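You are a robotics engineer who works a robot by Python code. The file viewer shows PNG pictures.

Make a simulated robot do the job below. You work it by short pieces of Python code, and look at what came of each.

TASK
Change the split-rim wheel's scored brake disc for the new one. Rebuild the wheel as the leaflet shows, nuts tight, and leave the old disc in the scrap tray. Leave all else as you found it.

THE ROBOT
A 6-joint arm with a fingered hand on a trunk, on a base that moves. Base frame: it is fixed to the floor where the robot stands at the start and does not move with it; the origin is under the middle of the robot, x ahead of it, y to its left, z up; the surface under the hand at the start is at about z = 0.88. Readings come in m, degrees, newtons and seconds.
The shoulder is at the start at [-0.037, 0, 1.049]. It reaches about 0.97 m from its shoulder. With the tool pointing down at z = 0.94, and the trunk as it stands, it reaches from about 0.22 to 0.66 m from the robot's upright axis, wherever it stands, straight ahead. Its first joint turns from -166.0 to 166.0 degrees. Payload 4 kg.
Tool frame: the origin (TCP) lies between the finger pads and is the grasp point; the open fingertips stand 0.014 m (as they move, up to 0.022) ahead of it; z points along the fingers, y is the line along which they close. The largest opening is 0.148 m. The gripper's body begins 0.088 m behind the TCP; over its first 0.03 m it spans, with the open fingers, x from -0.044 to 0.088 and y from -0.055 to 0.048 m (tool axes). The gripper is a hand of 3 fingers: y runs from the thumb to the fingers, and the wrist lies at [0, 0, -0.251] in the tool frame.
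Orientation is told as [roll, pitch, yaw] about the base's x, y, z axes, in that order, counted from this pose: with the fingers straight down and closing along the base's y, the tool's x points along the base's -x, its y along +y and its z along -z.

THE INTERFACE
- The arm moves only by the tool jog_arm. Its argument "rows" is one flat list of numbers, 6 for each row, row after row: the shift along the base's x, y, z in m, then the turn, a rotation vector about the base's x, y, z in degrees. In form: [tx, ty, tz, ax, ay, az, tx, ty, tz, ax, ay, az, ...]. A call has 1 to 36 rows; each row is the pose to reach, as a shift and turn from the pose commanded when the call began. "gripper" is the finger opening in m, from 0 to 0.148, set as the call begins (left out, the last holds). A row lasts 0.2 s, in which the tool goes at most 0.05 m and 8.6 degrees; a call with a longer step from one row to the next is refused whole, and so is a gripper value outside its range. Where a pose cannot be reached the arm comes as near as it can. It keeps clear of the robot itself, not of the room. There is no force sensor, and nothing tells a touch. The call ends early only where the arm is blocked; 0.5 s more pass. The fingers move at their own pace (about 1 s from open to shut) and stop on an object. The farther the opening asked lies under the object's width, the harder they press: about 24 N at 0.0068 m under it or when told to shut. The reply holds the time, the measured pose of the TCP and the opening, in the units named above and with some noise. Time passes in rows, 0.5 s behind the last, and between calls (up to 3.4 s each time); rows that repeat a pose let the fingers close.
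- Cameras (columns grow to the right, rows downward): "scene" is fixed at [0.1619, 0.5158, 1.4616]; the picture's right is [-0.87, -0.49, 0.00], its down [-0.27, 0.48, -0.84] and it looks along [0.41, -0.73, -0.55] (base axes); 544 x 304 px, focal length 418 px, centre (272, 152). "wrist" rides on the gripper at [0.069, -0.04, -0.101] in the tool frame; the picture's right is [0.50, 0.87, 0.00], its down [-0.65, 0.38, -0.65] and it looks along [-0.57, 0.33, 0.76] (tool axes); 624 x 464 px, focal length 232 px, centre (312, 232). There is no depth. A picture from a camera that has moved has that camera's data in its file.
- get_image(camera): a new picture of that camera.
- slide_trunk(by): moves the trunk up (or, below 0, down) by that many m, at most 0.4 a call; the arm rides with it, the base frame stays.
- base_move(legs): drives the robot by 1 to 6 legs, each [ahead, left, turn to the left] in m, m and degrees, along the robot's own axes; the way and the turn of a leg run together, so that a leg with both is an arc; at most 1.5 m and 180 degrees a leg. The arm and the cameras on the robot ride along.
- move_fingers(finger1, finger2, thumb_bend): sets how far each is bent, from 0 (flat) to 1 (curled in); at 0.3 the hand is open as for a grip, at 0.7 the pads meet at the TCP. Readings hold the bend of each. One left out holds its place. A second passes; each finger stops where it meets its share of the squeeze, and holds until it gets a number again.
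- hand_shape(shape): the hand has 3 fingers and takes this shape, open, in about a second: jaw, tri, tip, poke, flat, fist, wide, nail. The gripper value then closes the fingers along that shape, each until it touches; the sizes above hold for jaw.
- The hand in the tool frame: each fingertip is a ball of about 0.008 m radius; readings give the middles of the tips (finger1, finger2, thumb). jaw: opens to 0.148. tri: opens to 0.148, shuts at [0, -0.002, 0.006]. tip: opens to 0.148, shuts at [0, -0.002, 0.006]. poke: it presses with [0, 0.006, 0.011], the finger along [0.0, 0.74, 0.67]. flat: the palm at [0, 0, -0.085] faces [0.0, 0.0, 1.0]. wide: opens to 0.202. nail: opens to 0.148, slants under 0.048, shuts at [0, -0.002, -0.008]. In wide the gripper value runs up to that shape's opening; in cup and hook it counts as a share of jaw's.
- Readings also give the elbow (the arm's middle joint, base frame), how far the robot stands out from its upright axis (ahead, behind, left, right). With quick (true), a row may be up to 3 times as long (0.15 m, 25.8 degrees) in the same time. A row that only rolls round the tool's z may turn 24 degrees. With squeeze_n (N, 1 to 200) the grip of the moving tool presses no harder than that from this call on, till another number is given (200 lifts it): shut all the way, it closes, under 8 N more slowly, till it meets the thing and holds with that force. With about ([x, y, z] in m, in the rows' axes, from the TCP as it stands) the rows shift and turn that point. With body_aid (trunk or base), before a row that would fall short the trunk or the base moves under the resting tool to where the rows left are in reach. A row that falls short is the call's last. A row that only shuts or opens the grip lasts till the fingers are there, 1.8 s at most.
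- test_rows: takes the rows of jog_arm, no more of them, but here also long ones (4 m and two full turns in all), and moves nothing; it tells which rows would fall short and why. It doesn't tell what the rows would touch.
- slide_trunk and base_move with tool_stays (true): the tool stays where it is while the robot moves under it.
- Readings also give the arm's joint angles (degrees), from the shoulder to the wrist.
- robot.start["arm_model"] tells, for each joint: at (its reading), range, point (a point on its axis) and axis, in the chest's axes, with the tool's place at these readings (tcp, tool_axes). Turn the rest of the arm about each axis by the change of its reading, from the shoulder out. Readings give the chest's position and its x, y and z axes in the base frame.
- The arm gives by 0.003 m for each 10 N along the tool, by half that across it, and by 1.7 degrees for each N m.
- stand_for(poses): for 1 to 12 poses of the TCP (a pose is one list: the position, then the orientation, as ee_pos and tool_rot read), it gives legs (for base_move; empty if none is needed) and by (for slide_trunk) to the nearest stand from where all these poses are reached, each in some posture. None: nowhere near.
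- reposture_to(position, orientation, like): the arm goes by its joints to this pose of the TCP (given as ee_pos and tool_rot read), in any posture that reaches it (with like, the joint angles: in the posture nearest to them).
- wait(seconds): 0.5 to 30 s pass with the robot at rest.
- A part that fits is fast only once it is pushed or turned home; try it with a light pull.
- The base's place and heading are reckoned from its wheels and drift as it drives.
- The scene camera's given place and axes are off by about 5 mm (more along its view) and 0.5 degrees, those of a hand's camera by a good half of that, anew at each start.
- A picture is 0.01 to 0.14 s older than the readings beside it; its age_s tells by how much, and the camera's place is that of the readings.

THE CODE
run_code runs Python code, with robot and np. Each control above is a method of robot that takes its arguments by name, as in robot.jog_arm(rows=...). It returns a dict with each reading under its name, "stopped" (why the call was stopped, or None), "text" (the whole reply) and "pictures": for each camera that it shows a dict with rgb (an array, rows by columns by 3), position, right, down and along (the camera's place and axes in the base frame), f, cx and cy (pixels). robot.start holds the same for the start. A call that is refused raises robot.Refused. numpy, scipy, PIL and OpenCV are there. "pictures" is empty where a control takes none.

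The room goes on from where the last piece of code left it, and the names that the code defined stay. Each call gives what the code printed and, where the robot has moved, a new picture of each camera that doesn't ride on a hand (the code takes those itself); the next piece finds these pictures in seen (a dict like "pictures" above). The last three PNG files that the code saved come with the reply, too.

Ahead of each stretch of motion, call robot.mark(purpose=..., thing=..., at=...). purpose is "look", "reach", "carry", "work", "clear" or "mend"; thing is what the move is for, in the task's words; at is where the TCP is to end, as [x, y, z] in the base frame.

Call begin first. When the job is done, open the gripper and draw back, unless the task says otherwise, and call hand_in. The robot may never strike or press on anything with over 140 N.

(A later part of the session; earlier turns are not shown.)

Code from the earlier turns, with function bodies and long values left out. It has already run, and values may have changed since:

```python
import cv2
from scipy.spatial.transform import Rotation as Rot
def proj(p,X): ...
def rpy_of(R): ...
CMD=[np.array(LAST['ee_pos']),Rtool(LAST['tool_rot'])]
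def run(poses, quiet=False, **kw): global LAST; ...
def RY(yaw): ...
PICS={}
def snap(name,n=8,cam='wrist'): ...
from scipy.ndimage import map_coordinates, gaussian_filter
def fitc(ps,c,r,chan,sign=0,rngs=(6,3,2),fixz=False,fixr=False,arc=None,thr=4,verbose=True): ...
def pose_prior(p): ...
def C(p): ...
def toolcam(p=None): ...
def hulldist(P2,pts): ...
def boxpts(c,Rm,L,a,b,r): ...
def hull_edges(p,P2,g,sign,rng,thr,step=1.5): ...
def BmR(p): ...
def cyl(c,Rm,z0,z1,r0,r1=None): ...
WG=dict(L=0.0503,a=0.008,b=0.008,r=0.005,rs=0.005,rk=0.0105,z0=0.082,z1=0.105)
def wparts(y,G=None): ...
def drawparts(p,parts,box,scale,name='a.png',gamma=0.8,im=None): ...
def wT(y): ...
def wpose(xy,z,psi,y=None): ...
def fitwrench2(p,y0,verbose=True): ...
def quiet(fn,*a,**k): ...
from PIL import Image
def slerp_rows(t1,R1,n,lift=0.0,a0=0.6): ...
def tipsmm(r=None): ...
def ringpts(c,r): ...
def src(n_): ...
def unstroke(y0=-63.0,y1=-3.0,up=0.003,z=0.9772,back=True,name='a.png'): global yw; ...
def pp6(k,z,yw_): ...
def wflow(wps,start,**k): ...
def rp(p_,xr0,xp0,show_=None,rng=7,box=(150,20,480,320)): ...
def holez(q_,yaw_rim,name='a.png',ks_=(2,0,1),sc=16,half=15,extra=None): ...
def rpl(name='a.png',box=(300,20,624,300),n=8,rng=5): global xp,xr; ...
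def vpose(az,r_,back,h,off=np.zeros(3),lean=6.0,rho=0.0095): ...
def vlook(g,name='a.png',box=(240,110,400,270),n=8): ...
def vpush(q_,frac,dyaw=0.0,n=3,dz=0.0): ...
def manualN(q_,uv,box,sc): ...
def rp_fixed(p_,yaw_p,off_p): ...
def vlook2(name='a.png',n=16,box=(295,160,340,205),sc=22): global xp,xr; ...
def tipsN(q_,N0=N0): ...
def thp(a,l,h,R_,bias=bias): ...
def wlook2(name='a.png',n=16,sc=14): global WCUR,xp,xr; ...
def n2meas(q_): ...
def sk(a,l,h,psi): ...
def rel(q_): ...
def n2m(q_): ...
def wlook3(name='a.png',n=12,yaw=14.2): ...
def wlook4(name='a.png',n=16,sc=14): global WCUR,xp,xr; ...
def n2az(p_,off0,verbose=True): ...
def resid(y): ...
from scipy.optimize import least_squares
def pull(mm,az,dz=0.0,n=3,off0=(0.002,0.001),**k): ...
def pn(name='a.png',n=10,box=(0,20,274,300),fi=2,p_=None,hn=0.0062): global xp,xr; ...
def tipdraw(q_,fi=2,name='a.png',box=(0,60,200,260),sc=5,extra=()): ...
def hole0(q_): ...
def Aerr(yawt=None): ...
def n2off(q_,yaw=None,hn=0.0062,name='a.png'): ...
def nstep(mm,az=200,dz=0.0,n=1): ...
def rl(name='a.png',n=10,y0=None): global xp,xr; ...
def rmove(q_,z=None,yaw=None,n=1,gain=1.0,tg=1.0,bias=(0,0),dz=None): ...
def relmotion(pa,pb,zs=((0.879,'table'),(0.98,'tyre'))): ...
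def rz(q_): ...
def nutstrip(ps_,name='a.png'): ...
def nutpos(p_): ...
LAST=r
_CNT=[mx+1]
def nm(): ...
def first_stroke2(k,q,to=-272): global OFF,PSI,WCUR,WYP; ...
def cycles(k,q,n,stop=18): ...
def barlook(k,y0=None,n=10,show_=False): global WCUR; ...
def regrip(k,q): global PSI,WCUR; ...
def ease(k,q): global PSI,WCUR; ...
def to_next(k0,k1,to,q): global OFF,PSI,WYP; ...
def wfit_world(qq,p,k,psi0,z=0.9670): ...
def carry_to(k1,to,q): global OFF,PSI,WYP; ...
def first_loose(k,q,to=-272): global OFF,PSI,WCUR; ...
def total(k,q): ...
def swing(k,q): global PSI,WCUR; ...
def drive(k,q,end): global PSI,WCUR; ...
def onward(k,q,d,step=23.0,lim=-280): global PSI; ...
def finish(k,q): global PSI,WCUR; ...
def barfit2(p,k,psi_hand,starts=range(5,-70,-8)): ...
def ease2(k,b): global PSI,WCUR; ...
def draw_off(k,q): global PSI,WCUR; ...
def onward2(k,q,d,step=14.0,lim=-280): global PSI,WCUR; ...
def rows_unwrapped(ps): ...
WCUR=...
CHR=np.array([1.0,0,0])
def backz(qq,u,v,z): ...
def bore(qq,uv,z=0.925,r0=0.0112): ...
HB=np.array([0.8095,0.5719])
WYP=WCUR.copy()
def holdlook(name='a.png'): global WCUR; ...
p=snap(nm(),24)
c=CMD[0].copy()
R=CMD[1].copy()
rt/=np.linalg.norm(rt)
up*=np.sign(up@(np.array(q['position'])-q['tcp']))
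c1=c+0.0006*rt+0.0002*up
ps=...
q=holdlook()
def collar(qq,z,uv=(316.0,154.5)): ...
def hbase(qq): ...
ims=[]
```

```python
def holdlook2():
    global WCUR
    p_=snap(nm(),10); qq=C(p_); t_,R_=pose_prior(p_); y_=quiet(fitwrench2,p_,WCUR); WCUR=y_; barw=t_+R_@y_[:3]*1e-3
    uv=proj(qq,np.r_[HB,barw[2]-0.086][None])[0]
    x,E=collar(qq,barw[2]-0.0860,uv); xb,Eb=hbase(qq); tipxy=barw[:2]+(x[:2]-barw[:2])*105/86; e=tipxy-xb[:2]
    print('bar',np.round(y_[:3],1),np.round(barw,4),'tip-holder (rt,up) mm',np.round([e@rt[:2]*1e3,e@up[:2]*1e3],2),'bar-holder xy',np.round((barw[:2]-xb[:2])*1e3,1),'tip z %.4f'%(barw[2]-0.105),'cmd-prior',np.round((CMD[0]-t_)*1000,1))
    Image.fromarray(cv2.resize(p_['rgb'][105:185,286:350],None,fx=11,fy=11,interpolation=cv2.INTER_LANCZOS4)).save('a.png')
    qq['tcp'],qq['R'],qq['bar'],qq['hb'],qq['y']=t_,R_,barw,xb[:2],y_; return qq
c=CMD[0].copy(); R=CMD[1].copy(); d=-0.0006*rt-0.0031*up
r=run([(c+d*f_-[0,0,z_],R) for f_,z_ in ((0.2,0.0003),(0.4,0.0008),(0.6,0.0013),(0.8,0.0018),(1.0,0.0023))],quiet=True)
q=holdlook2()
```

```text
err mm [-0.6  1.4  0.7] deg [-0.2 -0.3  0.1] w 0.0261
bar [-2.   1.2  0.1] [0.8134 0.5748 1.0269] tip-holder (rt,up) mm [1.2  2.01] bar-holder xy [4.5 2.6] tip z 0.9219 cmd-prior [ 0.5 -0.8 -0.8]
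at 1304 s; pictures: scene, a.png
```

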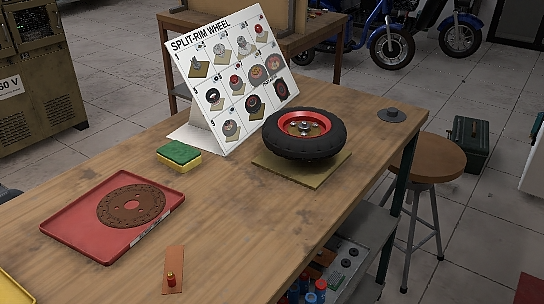

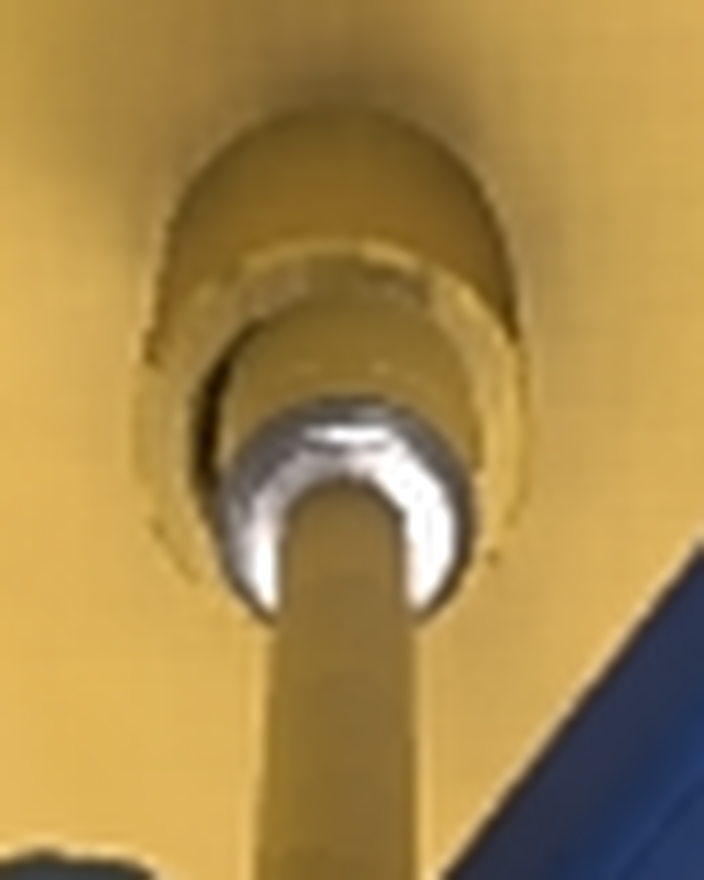

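```python
print(tipsmm(),LAST['bend'],np.round(WCUR,1))
c=CMD[0].copy(); R=CMD[1].copy()
p_=PICS['w%d'%_CNT[0]]; drawparts(toolcam(p_),wparts(WCUR),(200,90,440,310),4,name='b.png')
r=run([(c+[-0.001,-0.0005,0.002],R),(c+[-0.0015,-0.001,0.0045],R),(c+[-0.0015,-0.001,0.006],R)],quiet=True)
q=holdlook2(); print(tipsmm(),LAST['bend'],np.round(WCUR,1))
p_=PICS['w%d'%_CNT[0]]; drawparts(toolcam(p_),wparts(WCUR),(200,90,440,310),4,name='c.png')
```

```text
[[31.2, 14.7, 8.0], [-27.1, 15.0, 6.9], [-0.6, -11.9, 6.9]] [0.55, 0.58, 0.69] [-2.   1.2  0.1  0.8  4.1  1.5]
   err mm [ 0.3 -0.6 -1.8] deg [-0.2 -0.2 -0. ] w 0.0192
bar [-0.6 -0.6 -0.1] [0.811  0.5713 1.0304] tip-holder (rt,up) mm [0.31 8.26] bar-holder xy [1.2 0.1] tip z 0.9254 cmd-prior [-0.2  0.   1.9]
[[29.0, 6.0, 6.7], [-33.9, 12.4, 8.6], [-0.6, -11.9, 6.9]] [0.59, 0.55, 0.69] [-0.6 -0.6 -0.1 -3.9 20.9  2.8]
at 1305 s; pictures: scene, b.png, a.png, c.png
```

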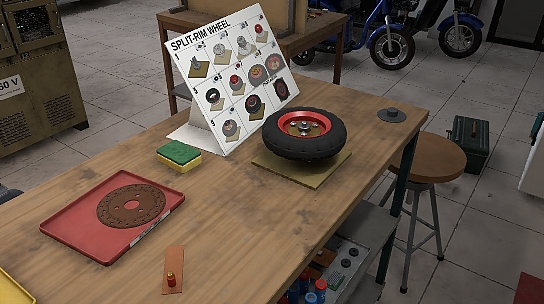

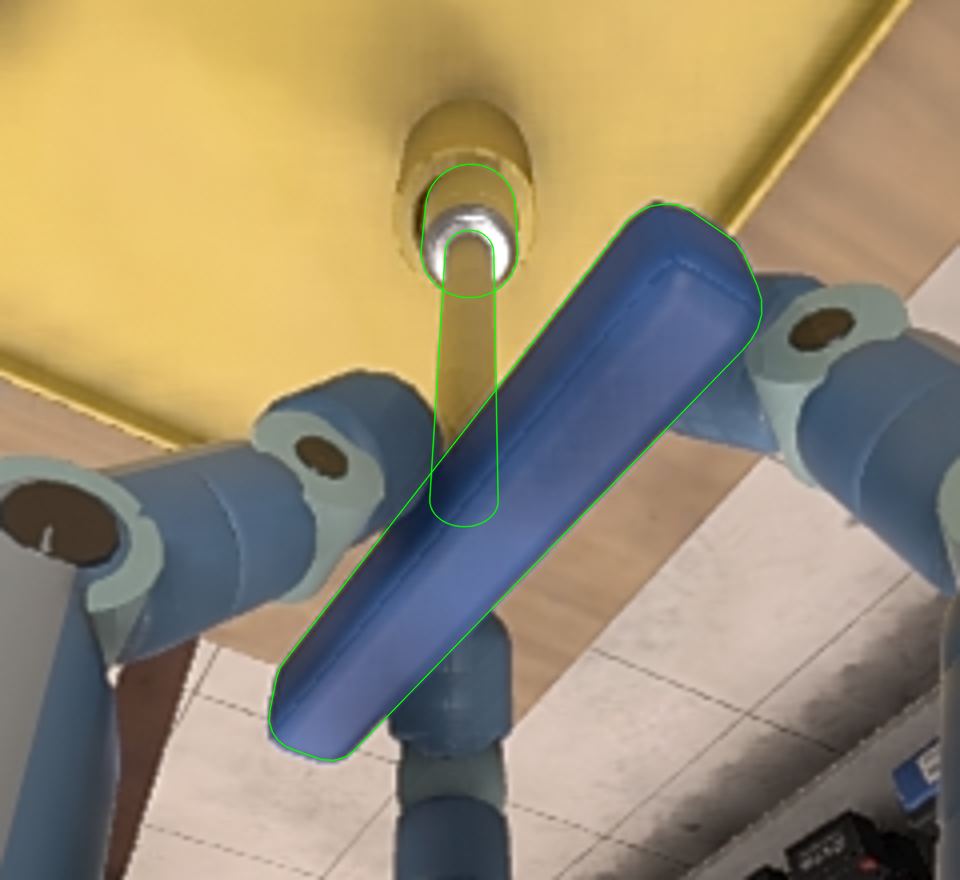

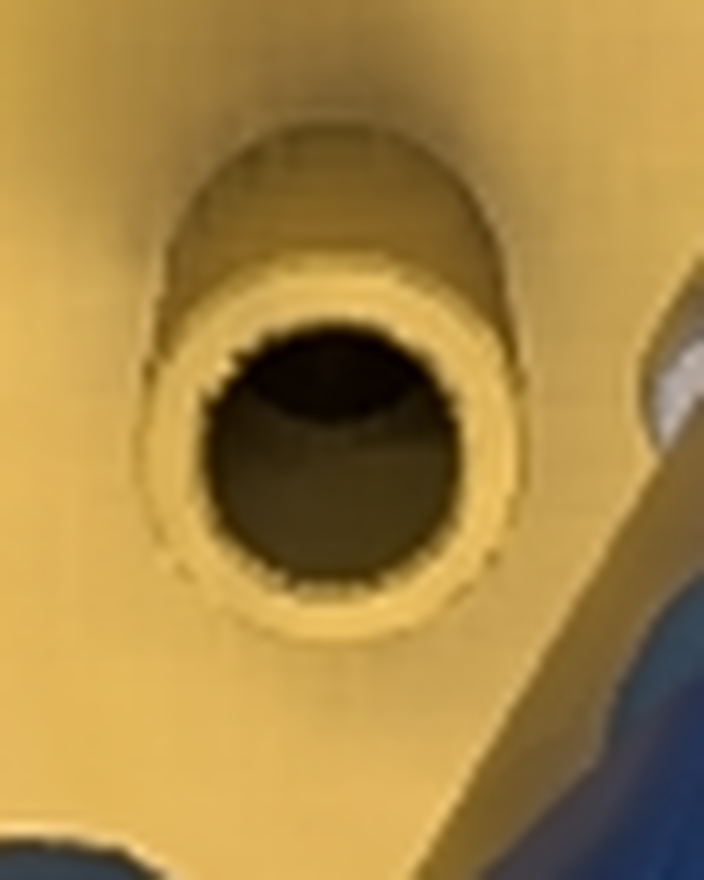

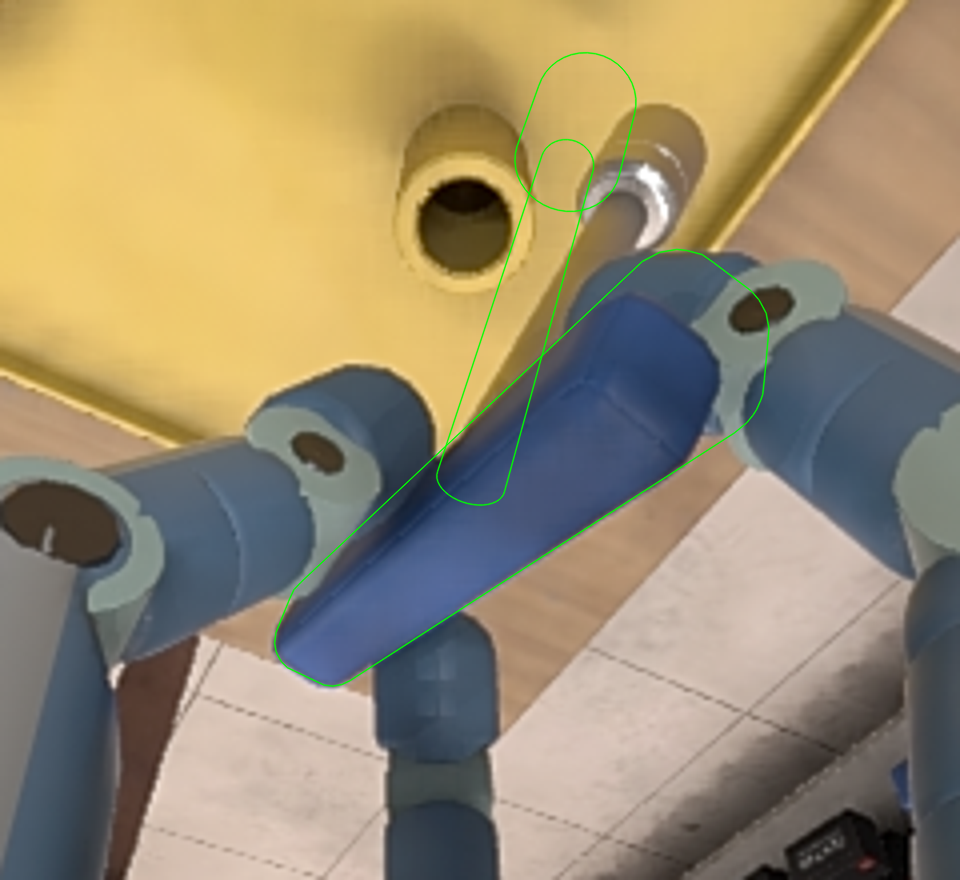

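```python
def wfull(p,y0,verbose=True,rngs=(6,3,2)):
    """bar outline (blue) and the socket's grey collar together, in the tool frame"""
    tc_=toolcam(p); g=gaussian_filter(BmR(p),0.5); y=np.array(y0,float)
    def ring(y,th):
        c=y[:3]*1e-3; Rm=Rot.from_rotvec(y[3:6],degrees=True).as_matrix()
        return c+np.stack([0.00975*np.cos(th),0.00975*np.sin(th),np.full_like(th,0.086)],-1)@Rm.T
    th=np.linspace(0,2*np.pi,48,endpoint=False)
    for rng in rngs:
        e=hull_edges(tc_,proj(tc_,wparts(y)[0]),g,-1,rng,5)
        e2=hull_edges(tc_,proj(tc_,ring(y,th)),g,-1,min(rng,4),7)
        fn=lambda y:np.r_[hulldist(proj(tc_,wparts(y)[0]),e),1.5*hulldist(proj(tc_,ring(y,th)),e2) if len(e2) else []]
        s=least_squares(fn,y,loss='cauchy',f_scale=0.35); y=s.x
    if verbose: print('  wrench',np.round(y,2),'tip',np.round(wT(y)[0]*1000,1),len(e),len(e2),'res %.2f'%np.median(np.abs(s.fun)))
    return y,len(e),len(e2),np.median(np.abs(s.fun))
p=snap(nm(),16); tc_=toolcam(p)
# collar seen at about this pixel; start from poses whose collar projects there
uvc=np.array([200+626/4,90+205/4]); best=[]
for yaw_ in (-10,-4,2,8):
  for cz in (-3,0,3):
    def f_(v):
        y=np.r_[-0.6,-0.6,cz,v,yaw_]; Rm=Rot.from_rotvec(y[3:6],degrees=True).as_matrix()
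        return proj(tc_,(y[:3]*1e-3+Rm@[0,0,0.086])[None])[0]-uvc
    v=least_squares(f_,[-10,20]).x
    try: y,n1,n2,res=wfull(p,np.r_[-0.6,-0.6,cz,v,yaw_],verbose=False,rngs=(12,6,3,2)); best.append(((n1+n2)/(0.3+res),y,n1,n2,res))
    except Exception as e: pass
best.sort(key=lambda b:-b[0])
for b in best[:4]: print(np.round(b[1],1),b[2:])
WCUR=best[0][1]; drawparts(tc_,wparts(WCUR),(200,90,440,310),5,name='a.png')
t,R=pose_prior(p); tip,Rm=wT(WCUR); print('tip',t+R@tip,'lean',np.degrees(np.arcsin((R@Rm)[:2,2])))
print('tips in the wrench frame',np.round([(Rm.T@(np.array(t_)-WCUR[:3]*1e-3))*1000 for t_ in LAST['fingertips']],1))
```

```text
[ -5.8  -0.9   1.2 -13.8  24.3   2.4] (167, 39, np.float64(0.18077538296495277))
[ -5.8  -1.    1.2 -13.8  24.4   2.4] (166, 39, np.float64(0.18585783642731712))
[ -5.8  -0.9   1.2 -13.8  24.4   2.4] (166, 39, np.float64(0.1911760773995752))
[ -0.1  -0.3  -0.4 -13.1  20.2   5. ] (161, 39, np.float64(0.3009273145902114))
tip [0.77673254 0.59812203 0.93586415] lean [-22.08480674  15.32527855]
tips in the wrench frame [[ 29.4   2.4  20.5]
 [-28.8  13.8  -1.6]
 [  2.5 -12.4   4.5]]
at 1305 s; pictures: a.png
```

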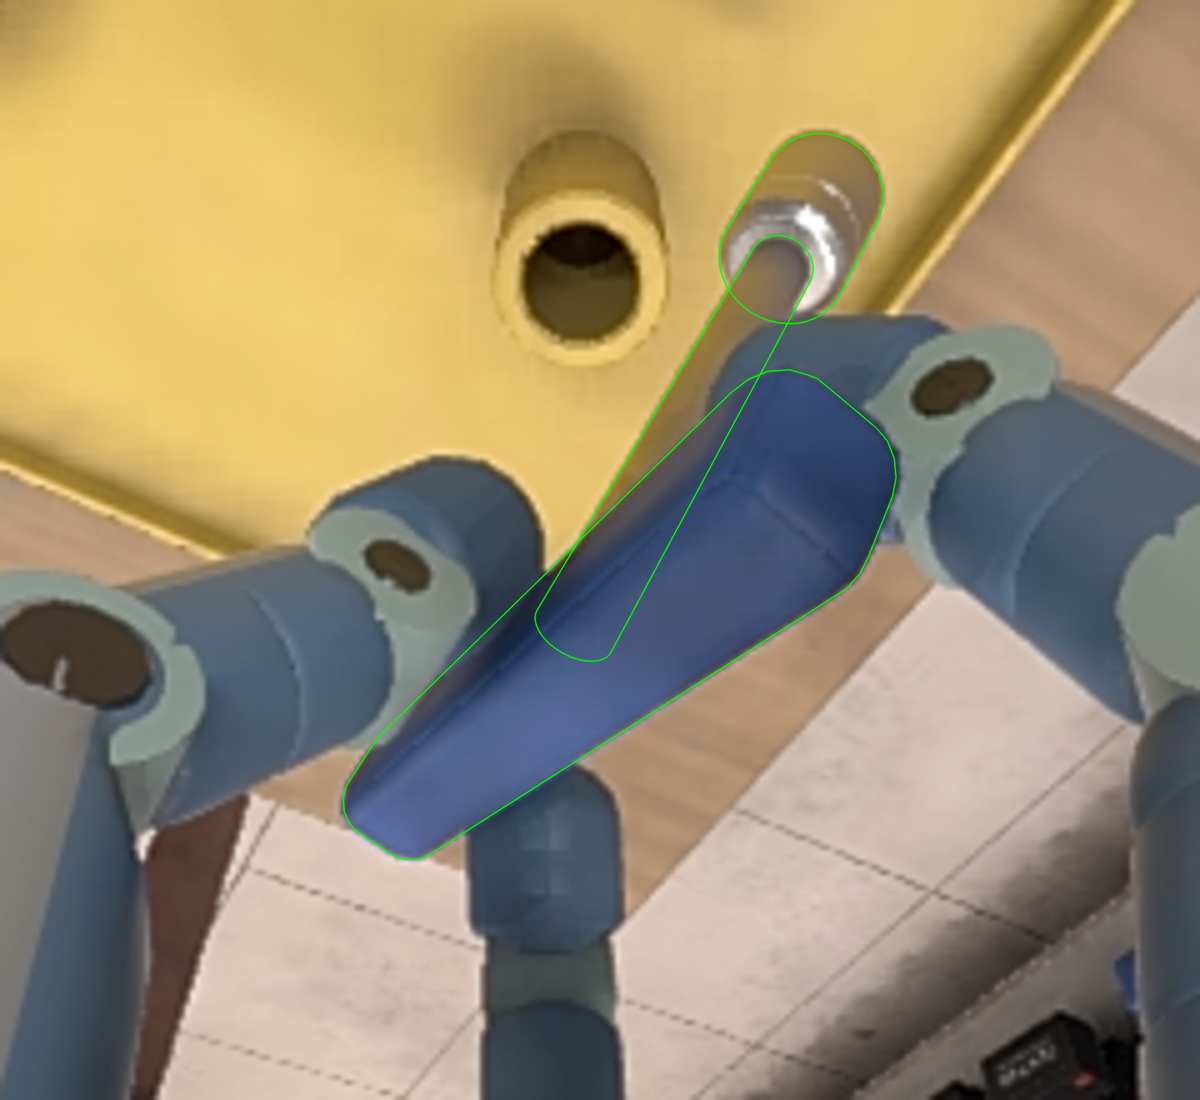

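```python
q=C(p); xb_,Eb_=fitc([q],np.r_[HB,0.922],0.0108,CHR,1,rngs=(4,2.5,1.5),fixz=True,thr=20); HB=xb_[:2].copy(); RB=xb_[3]
WYP=WCUR.copy(); OFF=np.zeros(3); tipT,Rm=wT(WYP); T0=CMD[0]+CMD[1]@tipT; R0_=CMD[1].copy()
t1,R1=wpose(HB,0.9325,-5.6); rv=Rot.from_matrix(R1@R0_.T).as_rotvec(); T1=np.r_[HB,0.9325]
w=np.sin(np.linspace(0.45,np.pi-0.3,9)); f=np.cumsum(w)/w.sum(); ps=[]
for a in f:
    R_=Rot.from_rotvec(rv*a).as_matrix()@R0_; Tp=T0+(T1-T0)*a+[0,0,0.007*np.sin(np.pi*a)]; ps.append((Tp-R_@tipT,R_))
tr=robot.test_rows(rows=rows_unwrapped(ps))['text']; print(tr[:200],t1,rpy_of(R1))
robot.mark(purpose='mend',thing='T-handle wrench that swung in the hand',at=[float(x) for x in t1])
if 'would fall short' not in tr:
    r=run(ps,quiet=True)
    p=snap(nm(),16); WCUR=wfull(p,WYP)[0]; t,R=pose_prior(p); tip,Rm=wT(WCUR); print('tip',t+R@tip,'lean',np.degrees((R@Rm)[:2,2]),tipsmm())
    drawparts(toolcam(p),wparts(WCUR),(200,70,440,310),5,name='a.png')
```

```text
circle [0.8101 0.5714 0.922  0.0108] n [90] med res px 0.2
every row is in reach
fingertips at the last pose, as now bent (base frame): [[0.781, 0.577, 1.017], [0.839, 0.583, 1.039], [0.806, 0.559, 1.033]] [0.80443696 0.57265482 1.03602004] [-15.19508122 -23.77406304   0.05599427]
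   err mm [ 0.8  1.2 -0.2] deg [-0.   0.2  0.1] w 0.0148
  wrench [ -5.    -0.73   1.98 -13.09  23.6    1.85] tip [36.3 23.1 95.6] 28 23 res 0.54
tip [0.81151069 0.57108523 0.93055226] lean [ 0.45467143 -0.82062372] [[26.9, 2.9, 5.1], [-30.4, 9.1, 7.0], [-0.3, -11.2, 7.0]]
at 1308 s; pictures: scene, a.png
```

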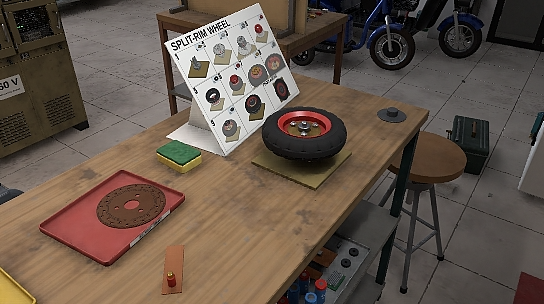

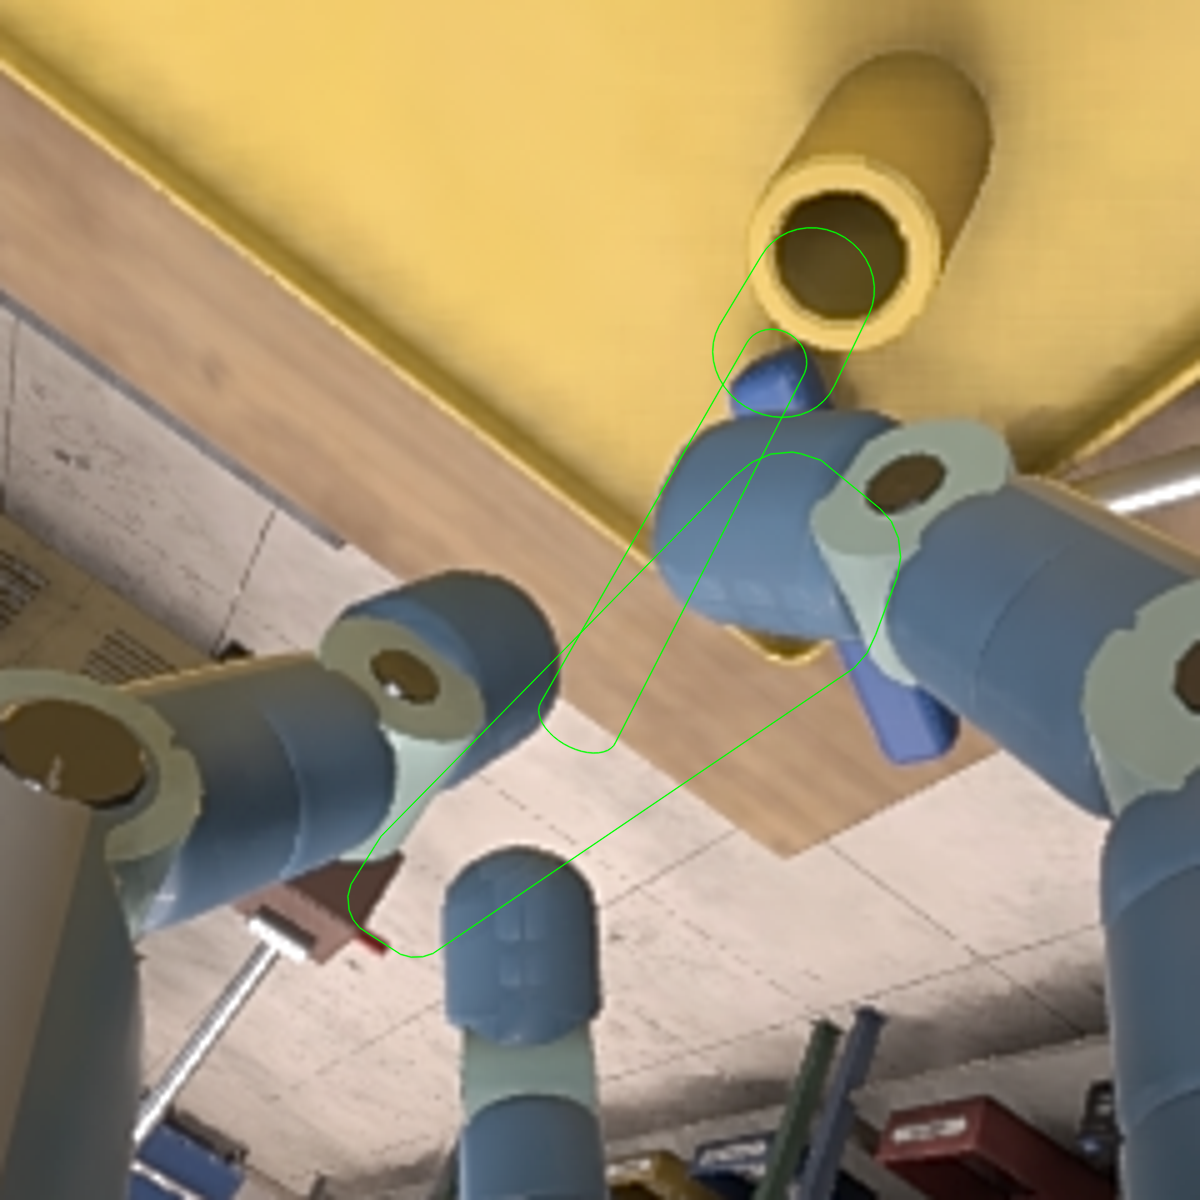

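```python
p=snap(nm(),16); Image.fromarray(p['rgb']).resize((1560,1160),Image.LANCZOS).save('a.png'); pF0=p
print(p['position'],LAST['ee_pos'],LAST['tool_rot'])
```

```text
[0.6992 0.561  1.1057] [0.8052, 0.5739, 1.0358] [-15.2, -23.6, 0.2]
at 1308 s; pictures: a.png
```

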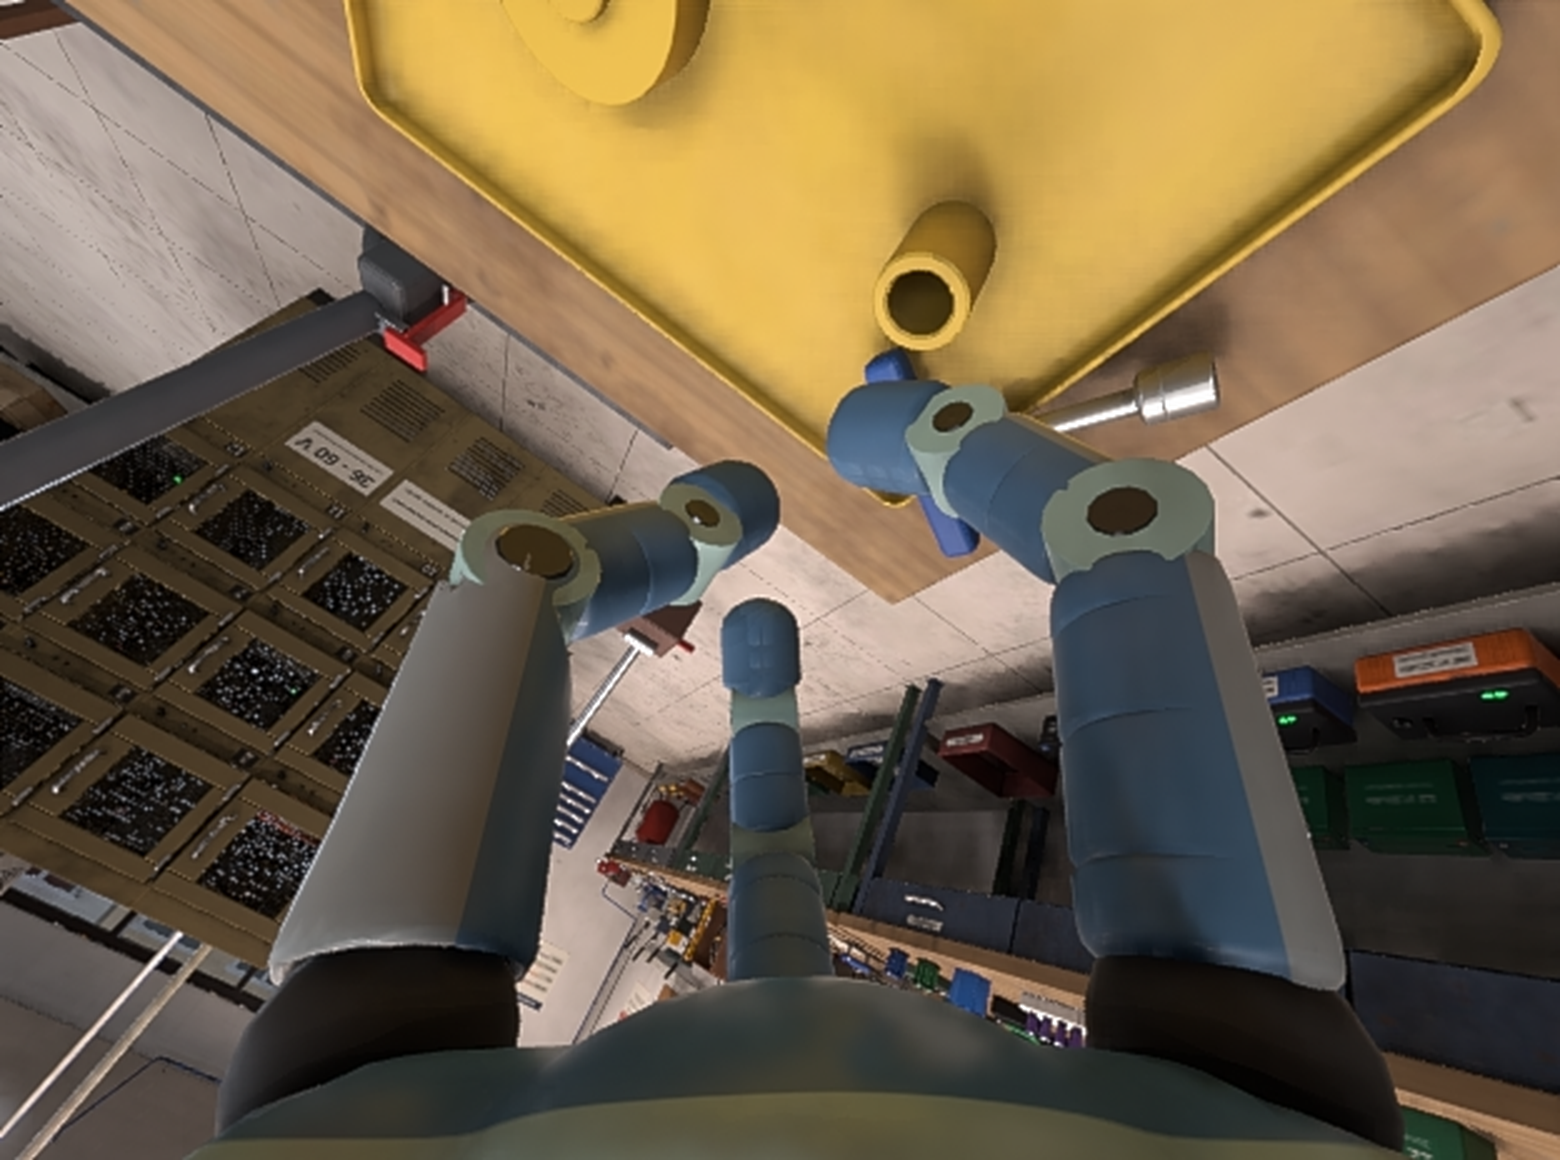

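```python
q=C(p)
for nm_,uv,z_ in (('bar end A',(885,362),0.895),('bar end B',(958,545),0.895),('socket tip',(1217,382),0.888),('collar',(1143,394),0.888),('table corner',(893,603),0.878),('table left edge',(1558,265),0.878),('table left edge2',(1210,445),0.878),('table back edge',(672,443),0.878),('tray corner',(893,505),0.888),('tray corner 2',(1497,40),0.888),('tray corner 3',(372,105),0.888),('tray rim',(1030,412),0.888),('holder',(921,301),0.922)):
    print(nm_,np.round(backz(q,uv[0]/2.5,uv[1]/2.5,z_),4))
def wworld(v):
    """v: bar centre (mm), then azimuth and dip of the shaft, and roll about it (deg)"""
    az,dip,ro=np.radians(v[3:6]); d=np.array([np.cos(az)*np.cos(dip),np.sin(az)*np.cos(dip),-np.sin(dip)])
    x0=np.array([-np.sin(az),np.cos(az),0]); x=np.cos(ro)*x0+np.sin(ro)*np.cross(d,x0)
    return np.array(v[:3])*1e-3,np.c_[x,np.cross(d,x),d]
def wpartsW(v):
    c,Rm=wworld(v); return boxpts(c,Rm,WG['L'],WG['a'],WG['b'],WG['r']),cyl(c,Rm,0.008,WG['z0'],WG['rs']),cyl(c,Rm,WG['z0'],WG['z1'],WG['rk'])
A_=backz(q,885/2.5,362/2.5,0.897); B_=backz(q,958/2.5,545/2.5,0.897); S_=backz(q,1217/2.5,382/2.5,0.888); c_=(A_+B_)/2
v0=np.r_[c_*1000,np.degrees(np.arctan2(*(S_-c_)[1::-1])),5,0]; print(v0,np.linalg.norm(A_-B_),np.linalg.norm(S_-c_))
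drawparts(q,wpartsW(v0),(320,110,510,250),8,name='a.png');
```

```text
bar end A [0.8543 0.5765 0.895 ]
bar end B [0.9177 0.6646 0.895 ]
socket tip [0.7891 0.6731 0.888 ]
collar [0.8068 0.6603 0.888 ]
table corner [1.0162 0.6813 0.878 ]
table left edge [0.7234 0.7056 0.878 ]
table left edge2 [0.8116 0.6996 0.878 ]
table back edge [1.0038 0.5007 0.878 ]
tray corner [0.9277 0.6265 0.888 ]
tray corner 2 [0.7056 0.6418 0.888 ]
tray corner 3 [0.9058 0.3266 0.888 ]
tray rim [0.8387 0.6369 0.888 ]
holder [0.8088 0.5719 0.922 ]
[884.24248564 619.9684315  897.         150.81478427   5.           0.        ] 0.10750139012533103 0.1092996592025077
at 1308 s; pictures: a.png
```

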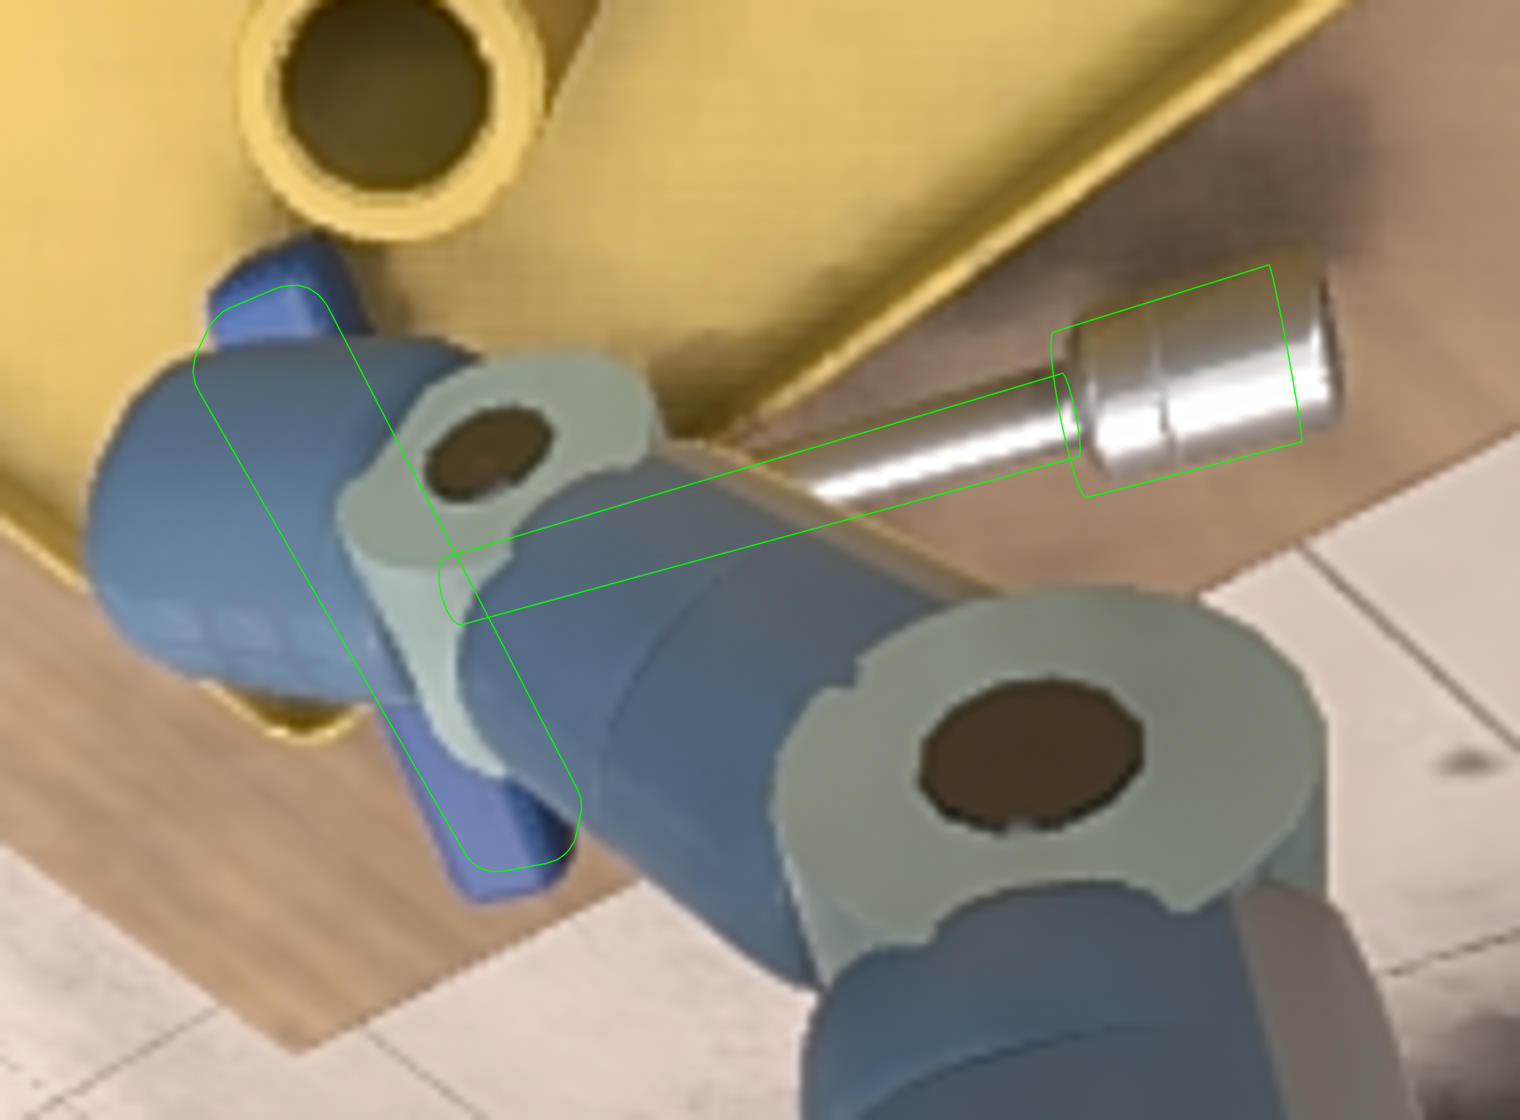

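```python
print([(j['at'],j['range']) for j in robot.start['arm_model']['joints']] if 'joints' in robot.start['arm_model'] else robot.start['arm_model'])
def leanR(yaw,al,az=6.0): return Rot.from_rotvec(np.radians(al)*np.array([np.sin(np.radians(az)),-np.cos(np.radians(az)),0])).as_matrix()@RY(yaw)
print(leanR(0,10)[:,2])
for al in (0,5,10,15):
    for z_ in (0.96,0.905):
        ps=slerp_rows(np.array([0.87,0.605,z_]),leanR(-122,al),6)
        print(al,z_,robot.test_rows(rows=rows_unwrapped(ps))['text'].split('\n')[0][:330])
```

```text
{'at': [42.37, 6.0, 0.0, 84.4, 7.01, 81.98, -132.89], 'range': [[-164.0, 164.0], [-84.0, 118.0], [0.0, 0.0], [2.0, 147.0], [-164.0, 164.0], [-115.0, 115.0], [-172.0, 172.0]], 'point': [[0.03, 0.0, -0.1675], [0.03, 0.0, 0.0], [0.0387, -0.0079, 0.1117], [0.0869, -0.0519, 0.3684], [0.1688, -0.1266, 0.4056], [0.3424, -0.2849, 0.404], [0.3549, -0.2849, 0.3351]], 'axis': [[0.0, 0.0, -1.0], [0.6739, 0.7388, 0.0], [0.0, 0.0, 0.0], [0.6739, 0.7388, 0.0], [0.7388, -0.6739, -0.007], [0.6695, 0.7327, 0.1221], [0.1795, -0.0001, -0.9838]], 'slides': [False, False, False, False, False, False, False], 'tcp': [0.3874, -0.285, 0.1574], 'tool_axes': [[-0.9838, -0.0001, -0.1795], [-0.0001, 1.0, -0.0001], [0.1795, -0.0001, -0.9838]]}
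[ 0.17269691  0.01815118 -0.98480775]
0 0.96 would fall short: row 4, 5, 6 (row 4: the arm is stretched; short by 0.004 m and 3.0 degrees; no clear posture reaches the last pose from here; it does with the base 0.1 m ahead and 0.0 to the left; it does with the tool turned by [7.0, -29.0, 0.0] degrees about the base axes; with body_aid the robot looks for a place from which
0 0.905 would fall short: row 5, 6 (row 5: the arm is stretched; short by 0.023 m and 18.0 degrees; no clear posture reaches the last pose from here; it does with the base 0.1 m ahead and 0.0 to the left; it does with the tool turned by [7.0, -29.0, 0.0] degrees about the base axes; with body_aid the robot looks for a place from which t
5 0.96 every row is in reach
5 0.905 every row is in reach
10 0.96 every row is in reach
10 0.905 every row is in reach
15 0.96 every row is in reach
15 0.905 every row is in reach
at 1308 s; pictures: scene
```

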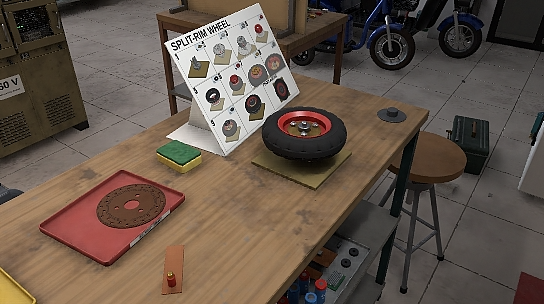

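```python
robot.mark(purpose='mend',thing='T-handle wrench lying on the tray rim',at=[0.869,0.605,0.902])
ps=slerp_rows(np.array([0.864,0.603,0.962]),leanR(-122,6.5,30),12,lift=0.01)
tr=robot.test_rows(rows=rows_unwrapped(ps))['text']; print(tr[:150])
if 'would fall short' not in tr:
    r=run(ps,quiet=True,quick=True,gripper=0.055); print(tipsmm(),LAST['bend'],LAST['joint angles'])
    p=snap(nm(),16); pF1=p; q=C(p); Image.fromarray(p['rgb']).resize((1560,1160),Image.LANCZOS).save('a.png')
```

```text
every row is in reach
fingertips at the last pose, as now bent (base frame): [[0.88, 0.625, 0.96], [0.856, 0.573, 0.952], [0.855, 0.609, 0.955]]
   err mm [-0.1  0.3 -1.2] deg [ 0.1  0.1 -0. ] w 0.0541
[[29.6, 18.7, 6.4], [-30.2, 16.0, 5.5], [-0.1, -35.1, 6.1]] [0.55, 0.55, 0.55] [-4.1, 64.5, 0.0, 31.3, 2.5, 72.8, 35.7]
at 1311 s; pictures: scene, a.png
```

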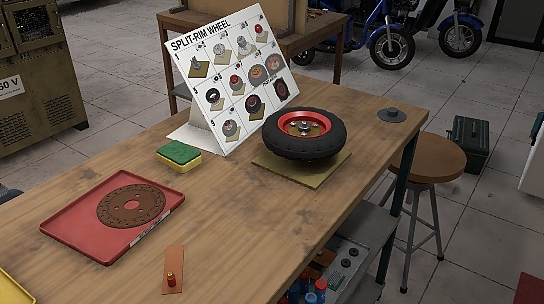

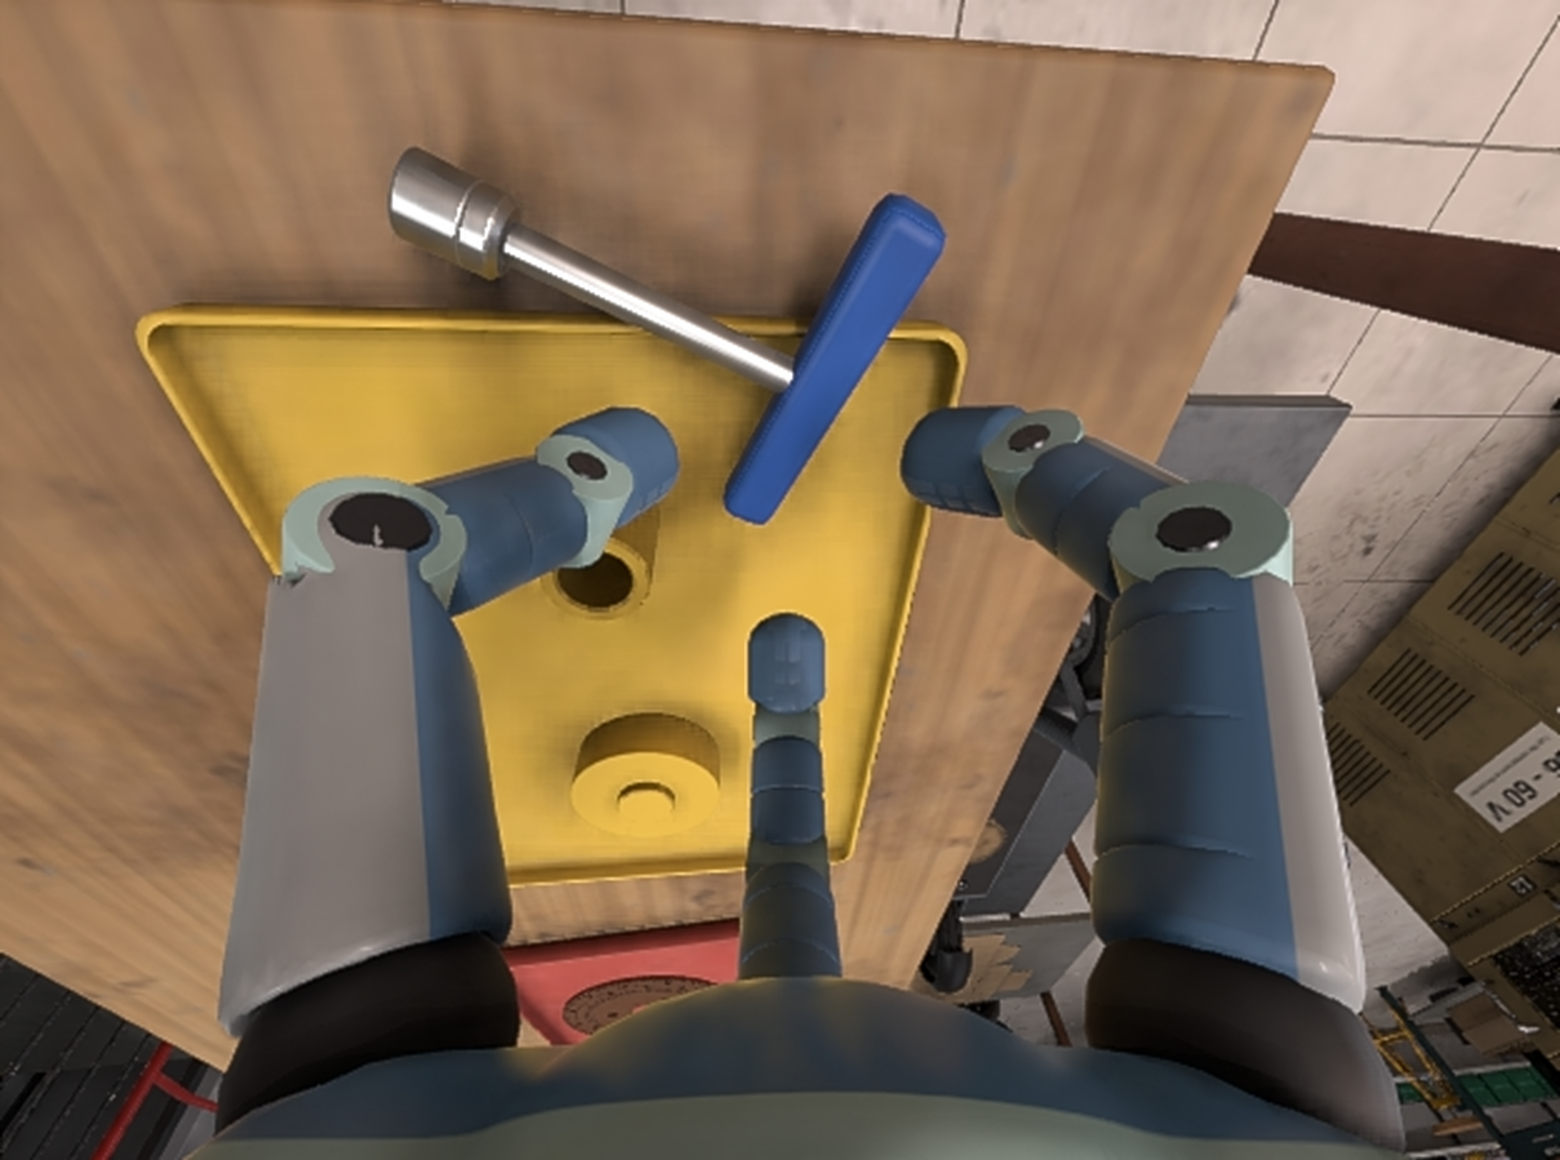

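```python
def wfitW(qs,v0,rngs=(8,4,2,1.5),verbose=True,use=(0,1,2)):
    v=np.array(v0,float); gs=[gaussian_filter(BmR(q_),0.5) for q_ in qs]; Ls=[gaussian_filter(q_['rgb'].astype(float).mean(2),0.5) for q_ in qs]
    for rng in rngs:
        E=[]
        for q_,g,L_ in zip(qs,gs,Ls):
            P=wpartsW(v); c,Rm=wworld(v)
            for j in use:
                e=hull_edges(q_,proj(q_,P[j]),g,-1,rng if j==0 else min(rng,4),6 if j==0 else 4)
                if len(e)==0: continue
                if j==1:
                    a,b=proj(q_,np.array([c+Rm[:,2]*0.016,c+Rm[:,2]*0.074])); s=((e-a)@(b-a))/((b-a)@(b-a)); e=e[(s>0)&(s<1)]
                if j==2:
                    a,b=proj(q_,np.array([c+Rm[:,2]*0.089,c+Rm[:,2]*0.105])); s=((e-a)@(b-a))/((b-a)@(b-a)); e=e[s>0]
                if len(e): E.append((q_,j,e))
        def fn(v):
            P=wpartsW(v); return np.concatenate([hulldist(proj(q_,P[j]),e) for q_,j,e in E])
        s=least_squares(fn,v,loss='cauchy',f_scale=0.35); v=s.x
    if verbose: print('wrench',np.round(v,1),[(j,len(e)) for _,j,e in E],'res %.2f'%np.median(np.abs(s.fun)))
    return v
q1=C(pF1); q0=C(pF0)
A_=backz(q1,750/2.5,505/2.5,0.890); B_=backz(q1,912/2.5,222/2.5,0.903); S_=backz(q1,405/2.5,192/2.5,0.888); c_=(A_+B_)/2
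v0=np.r_[c_*1000,np.degrees(np.arctan2(*(S_-c_)[1::-1])),4,0]; print(v0,np.linalg.norm(A_-B_),np.linalg.norm(S_-c_))
for ro in (-8,8):
    v0[5]=ro; va=wfitW([q1],v0)
vW=wfitW([q1,q0],va,rngs=(4,2,1.5))
c,Rm=wworld(vW); print('ends',c+0.05*Rm[:,0],c-0.05*Rm[:,0],'tip',c+0.105*Rm[:,2])
drawparts(q1,wpartsW(vW),(140,40,400,230),5,name='a.png'); drawparts(q0,wpartsW(vW),(320,110,510,250),6,name='b.png');
```

```text
[879.12419093 615.5182517  896.5        152.63590086   4.           0.        ] 0.09427679771432364 0.11198854850558065
wrench [877.7 616.6 900.7 151.4   0.5 -10.5] [(0, 215), (1, 98), (2, 46)] res 0.19
wrench [877.7 616.6 900.7 151.4   0.5 -10.5] [(0, 215), (1, 98), (2, 46)] res 0.19
wrench [877.4 616.9 902.1 151.6   2.4 -12.2] [(0, 215), (1, 98), (2, 45), (0, 67), (1, 31), (2, 27)] res 0.23
ends [0.85453621 0.57370073 0.89158356] [0.90019715 0.66013781 0.91264799] tip [0.78504342 0.66674542 0.89778335]
at 1311 s; pictures: a.png, b.png
```

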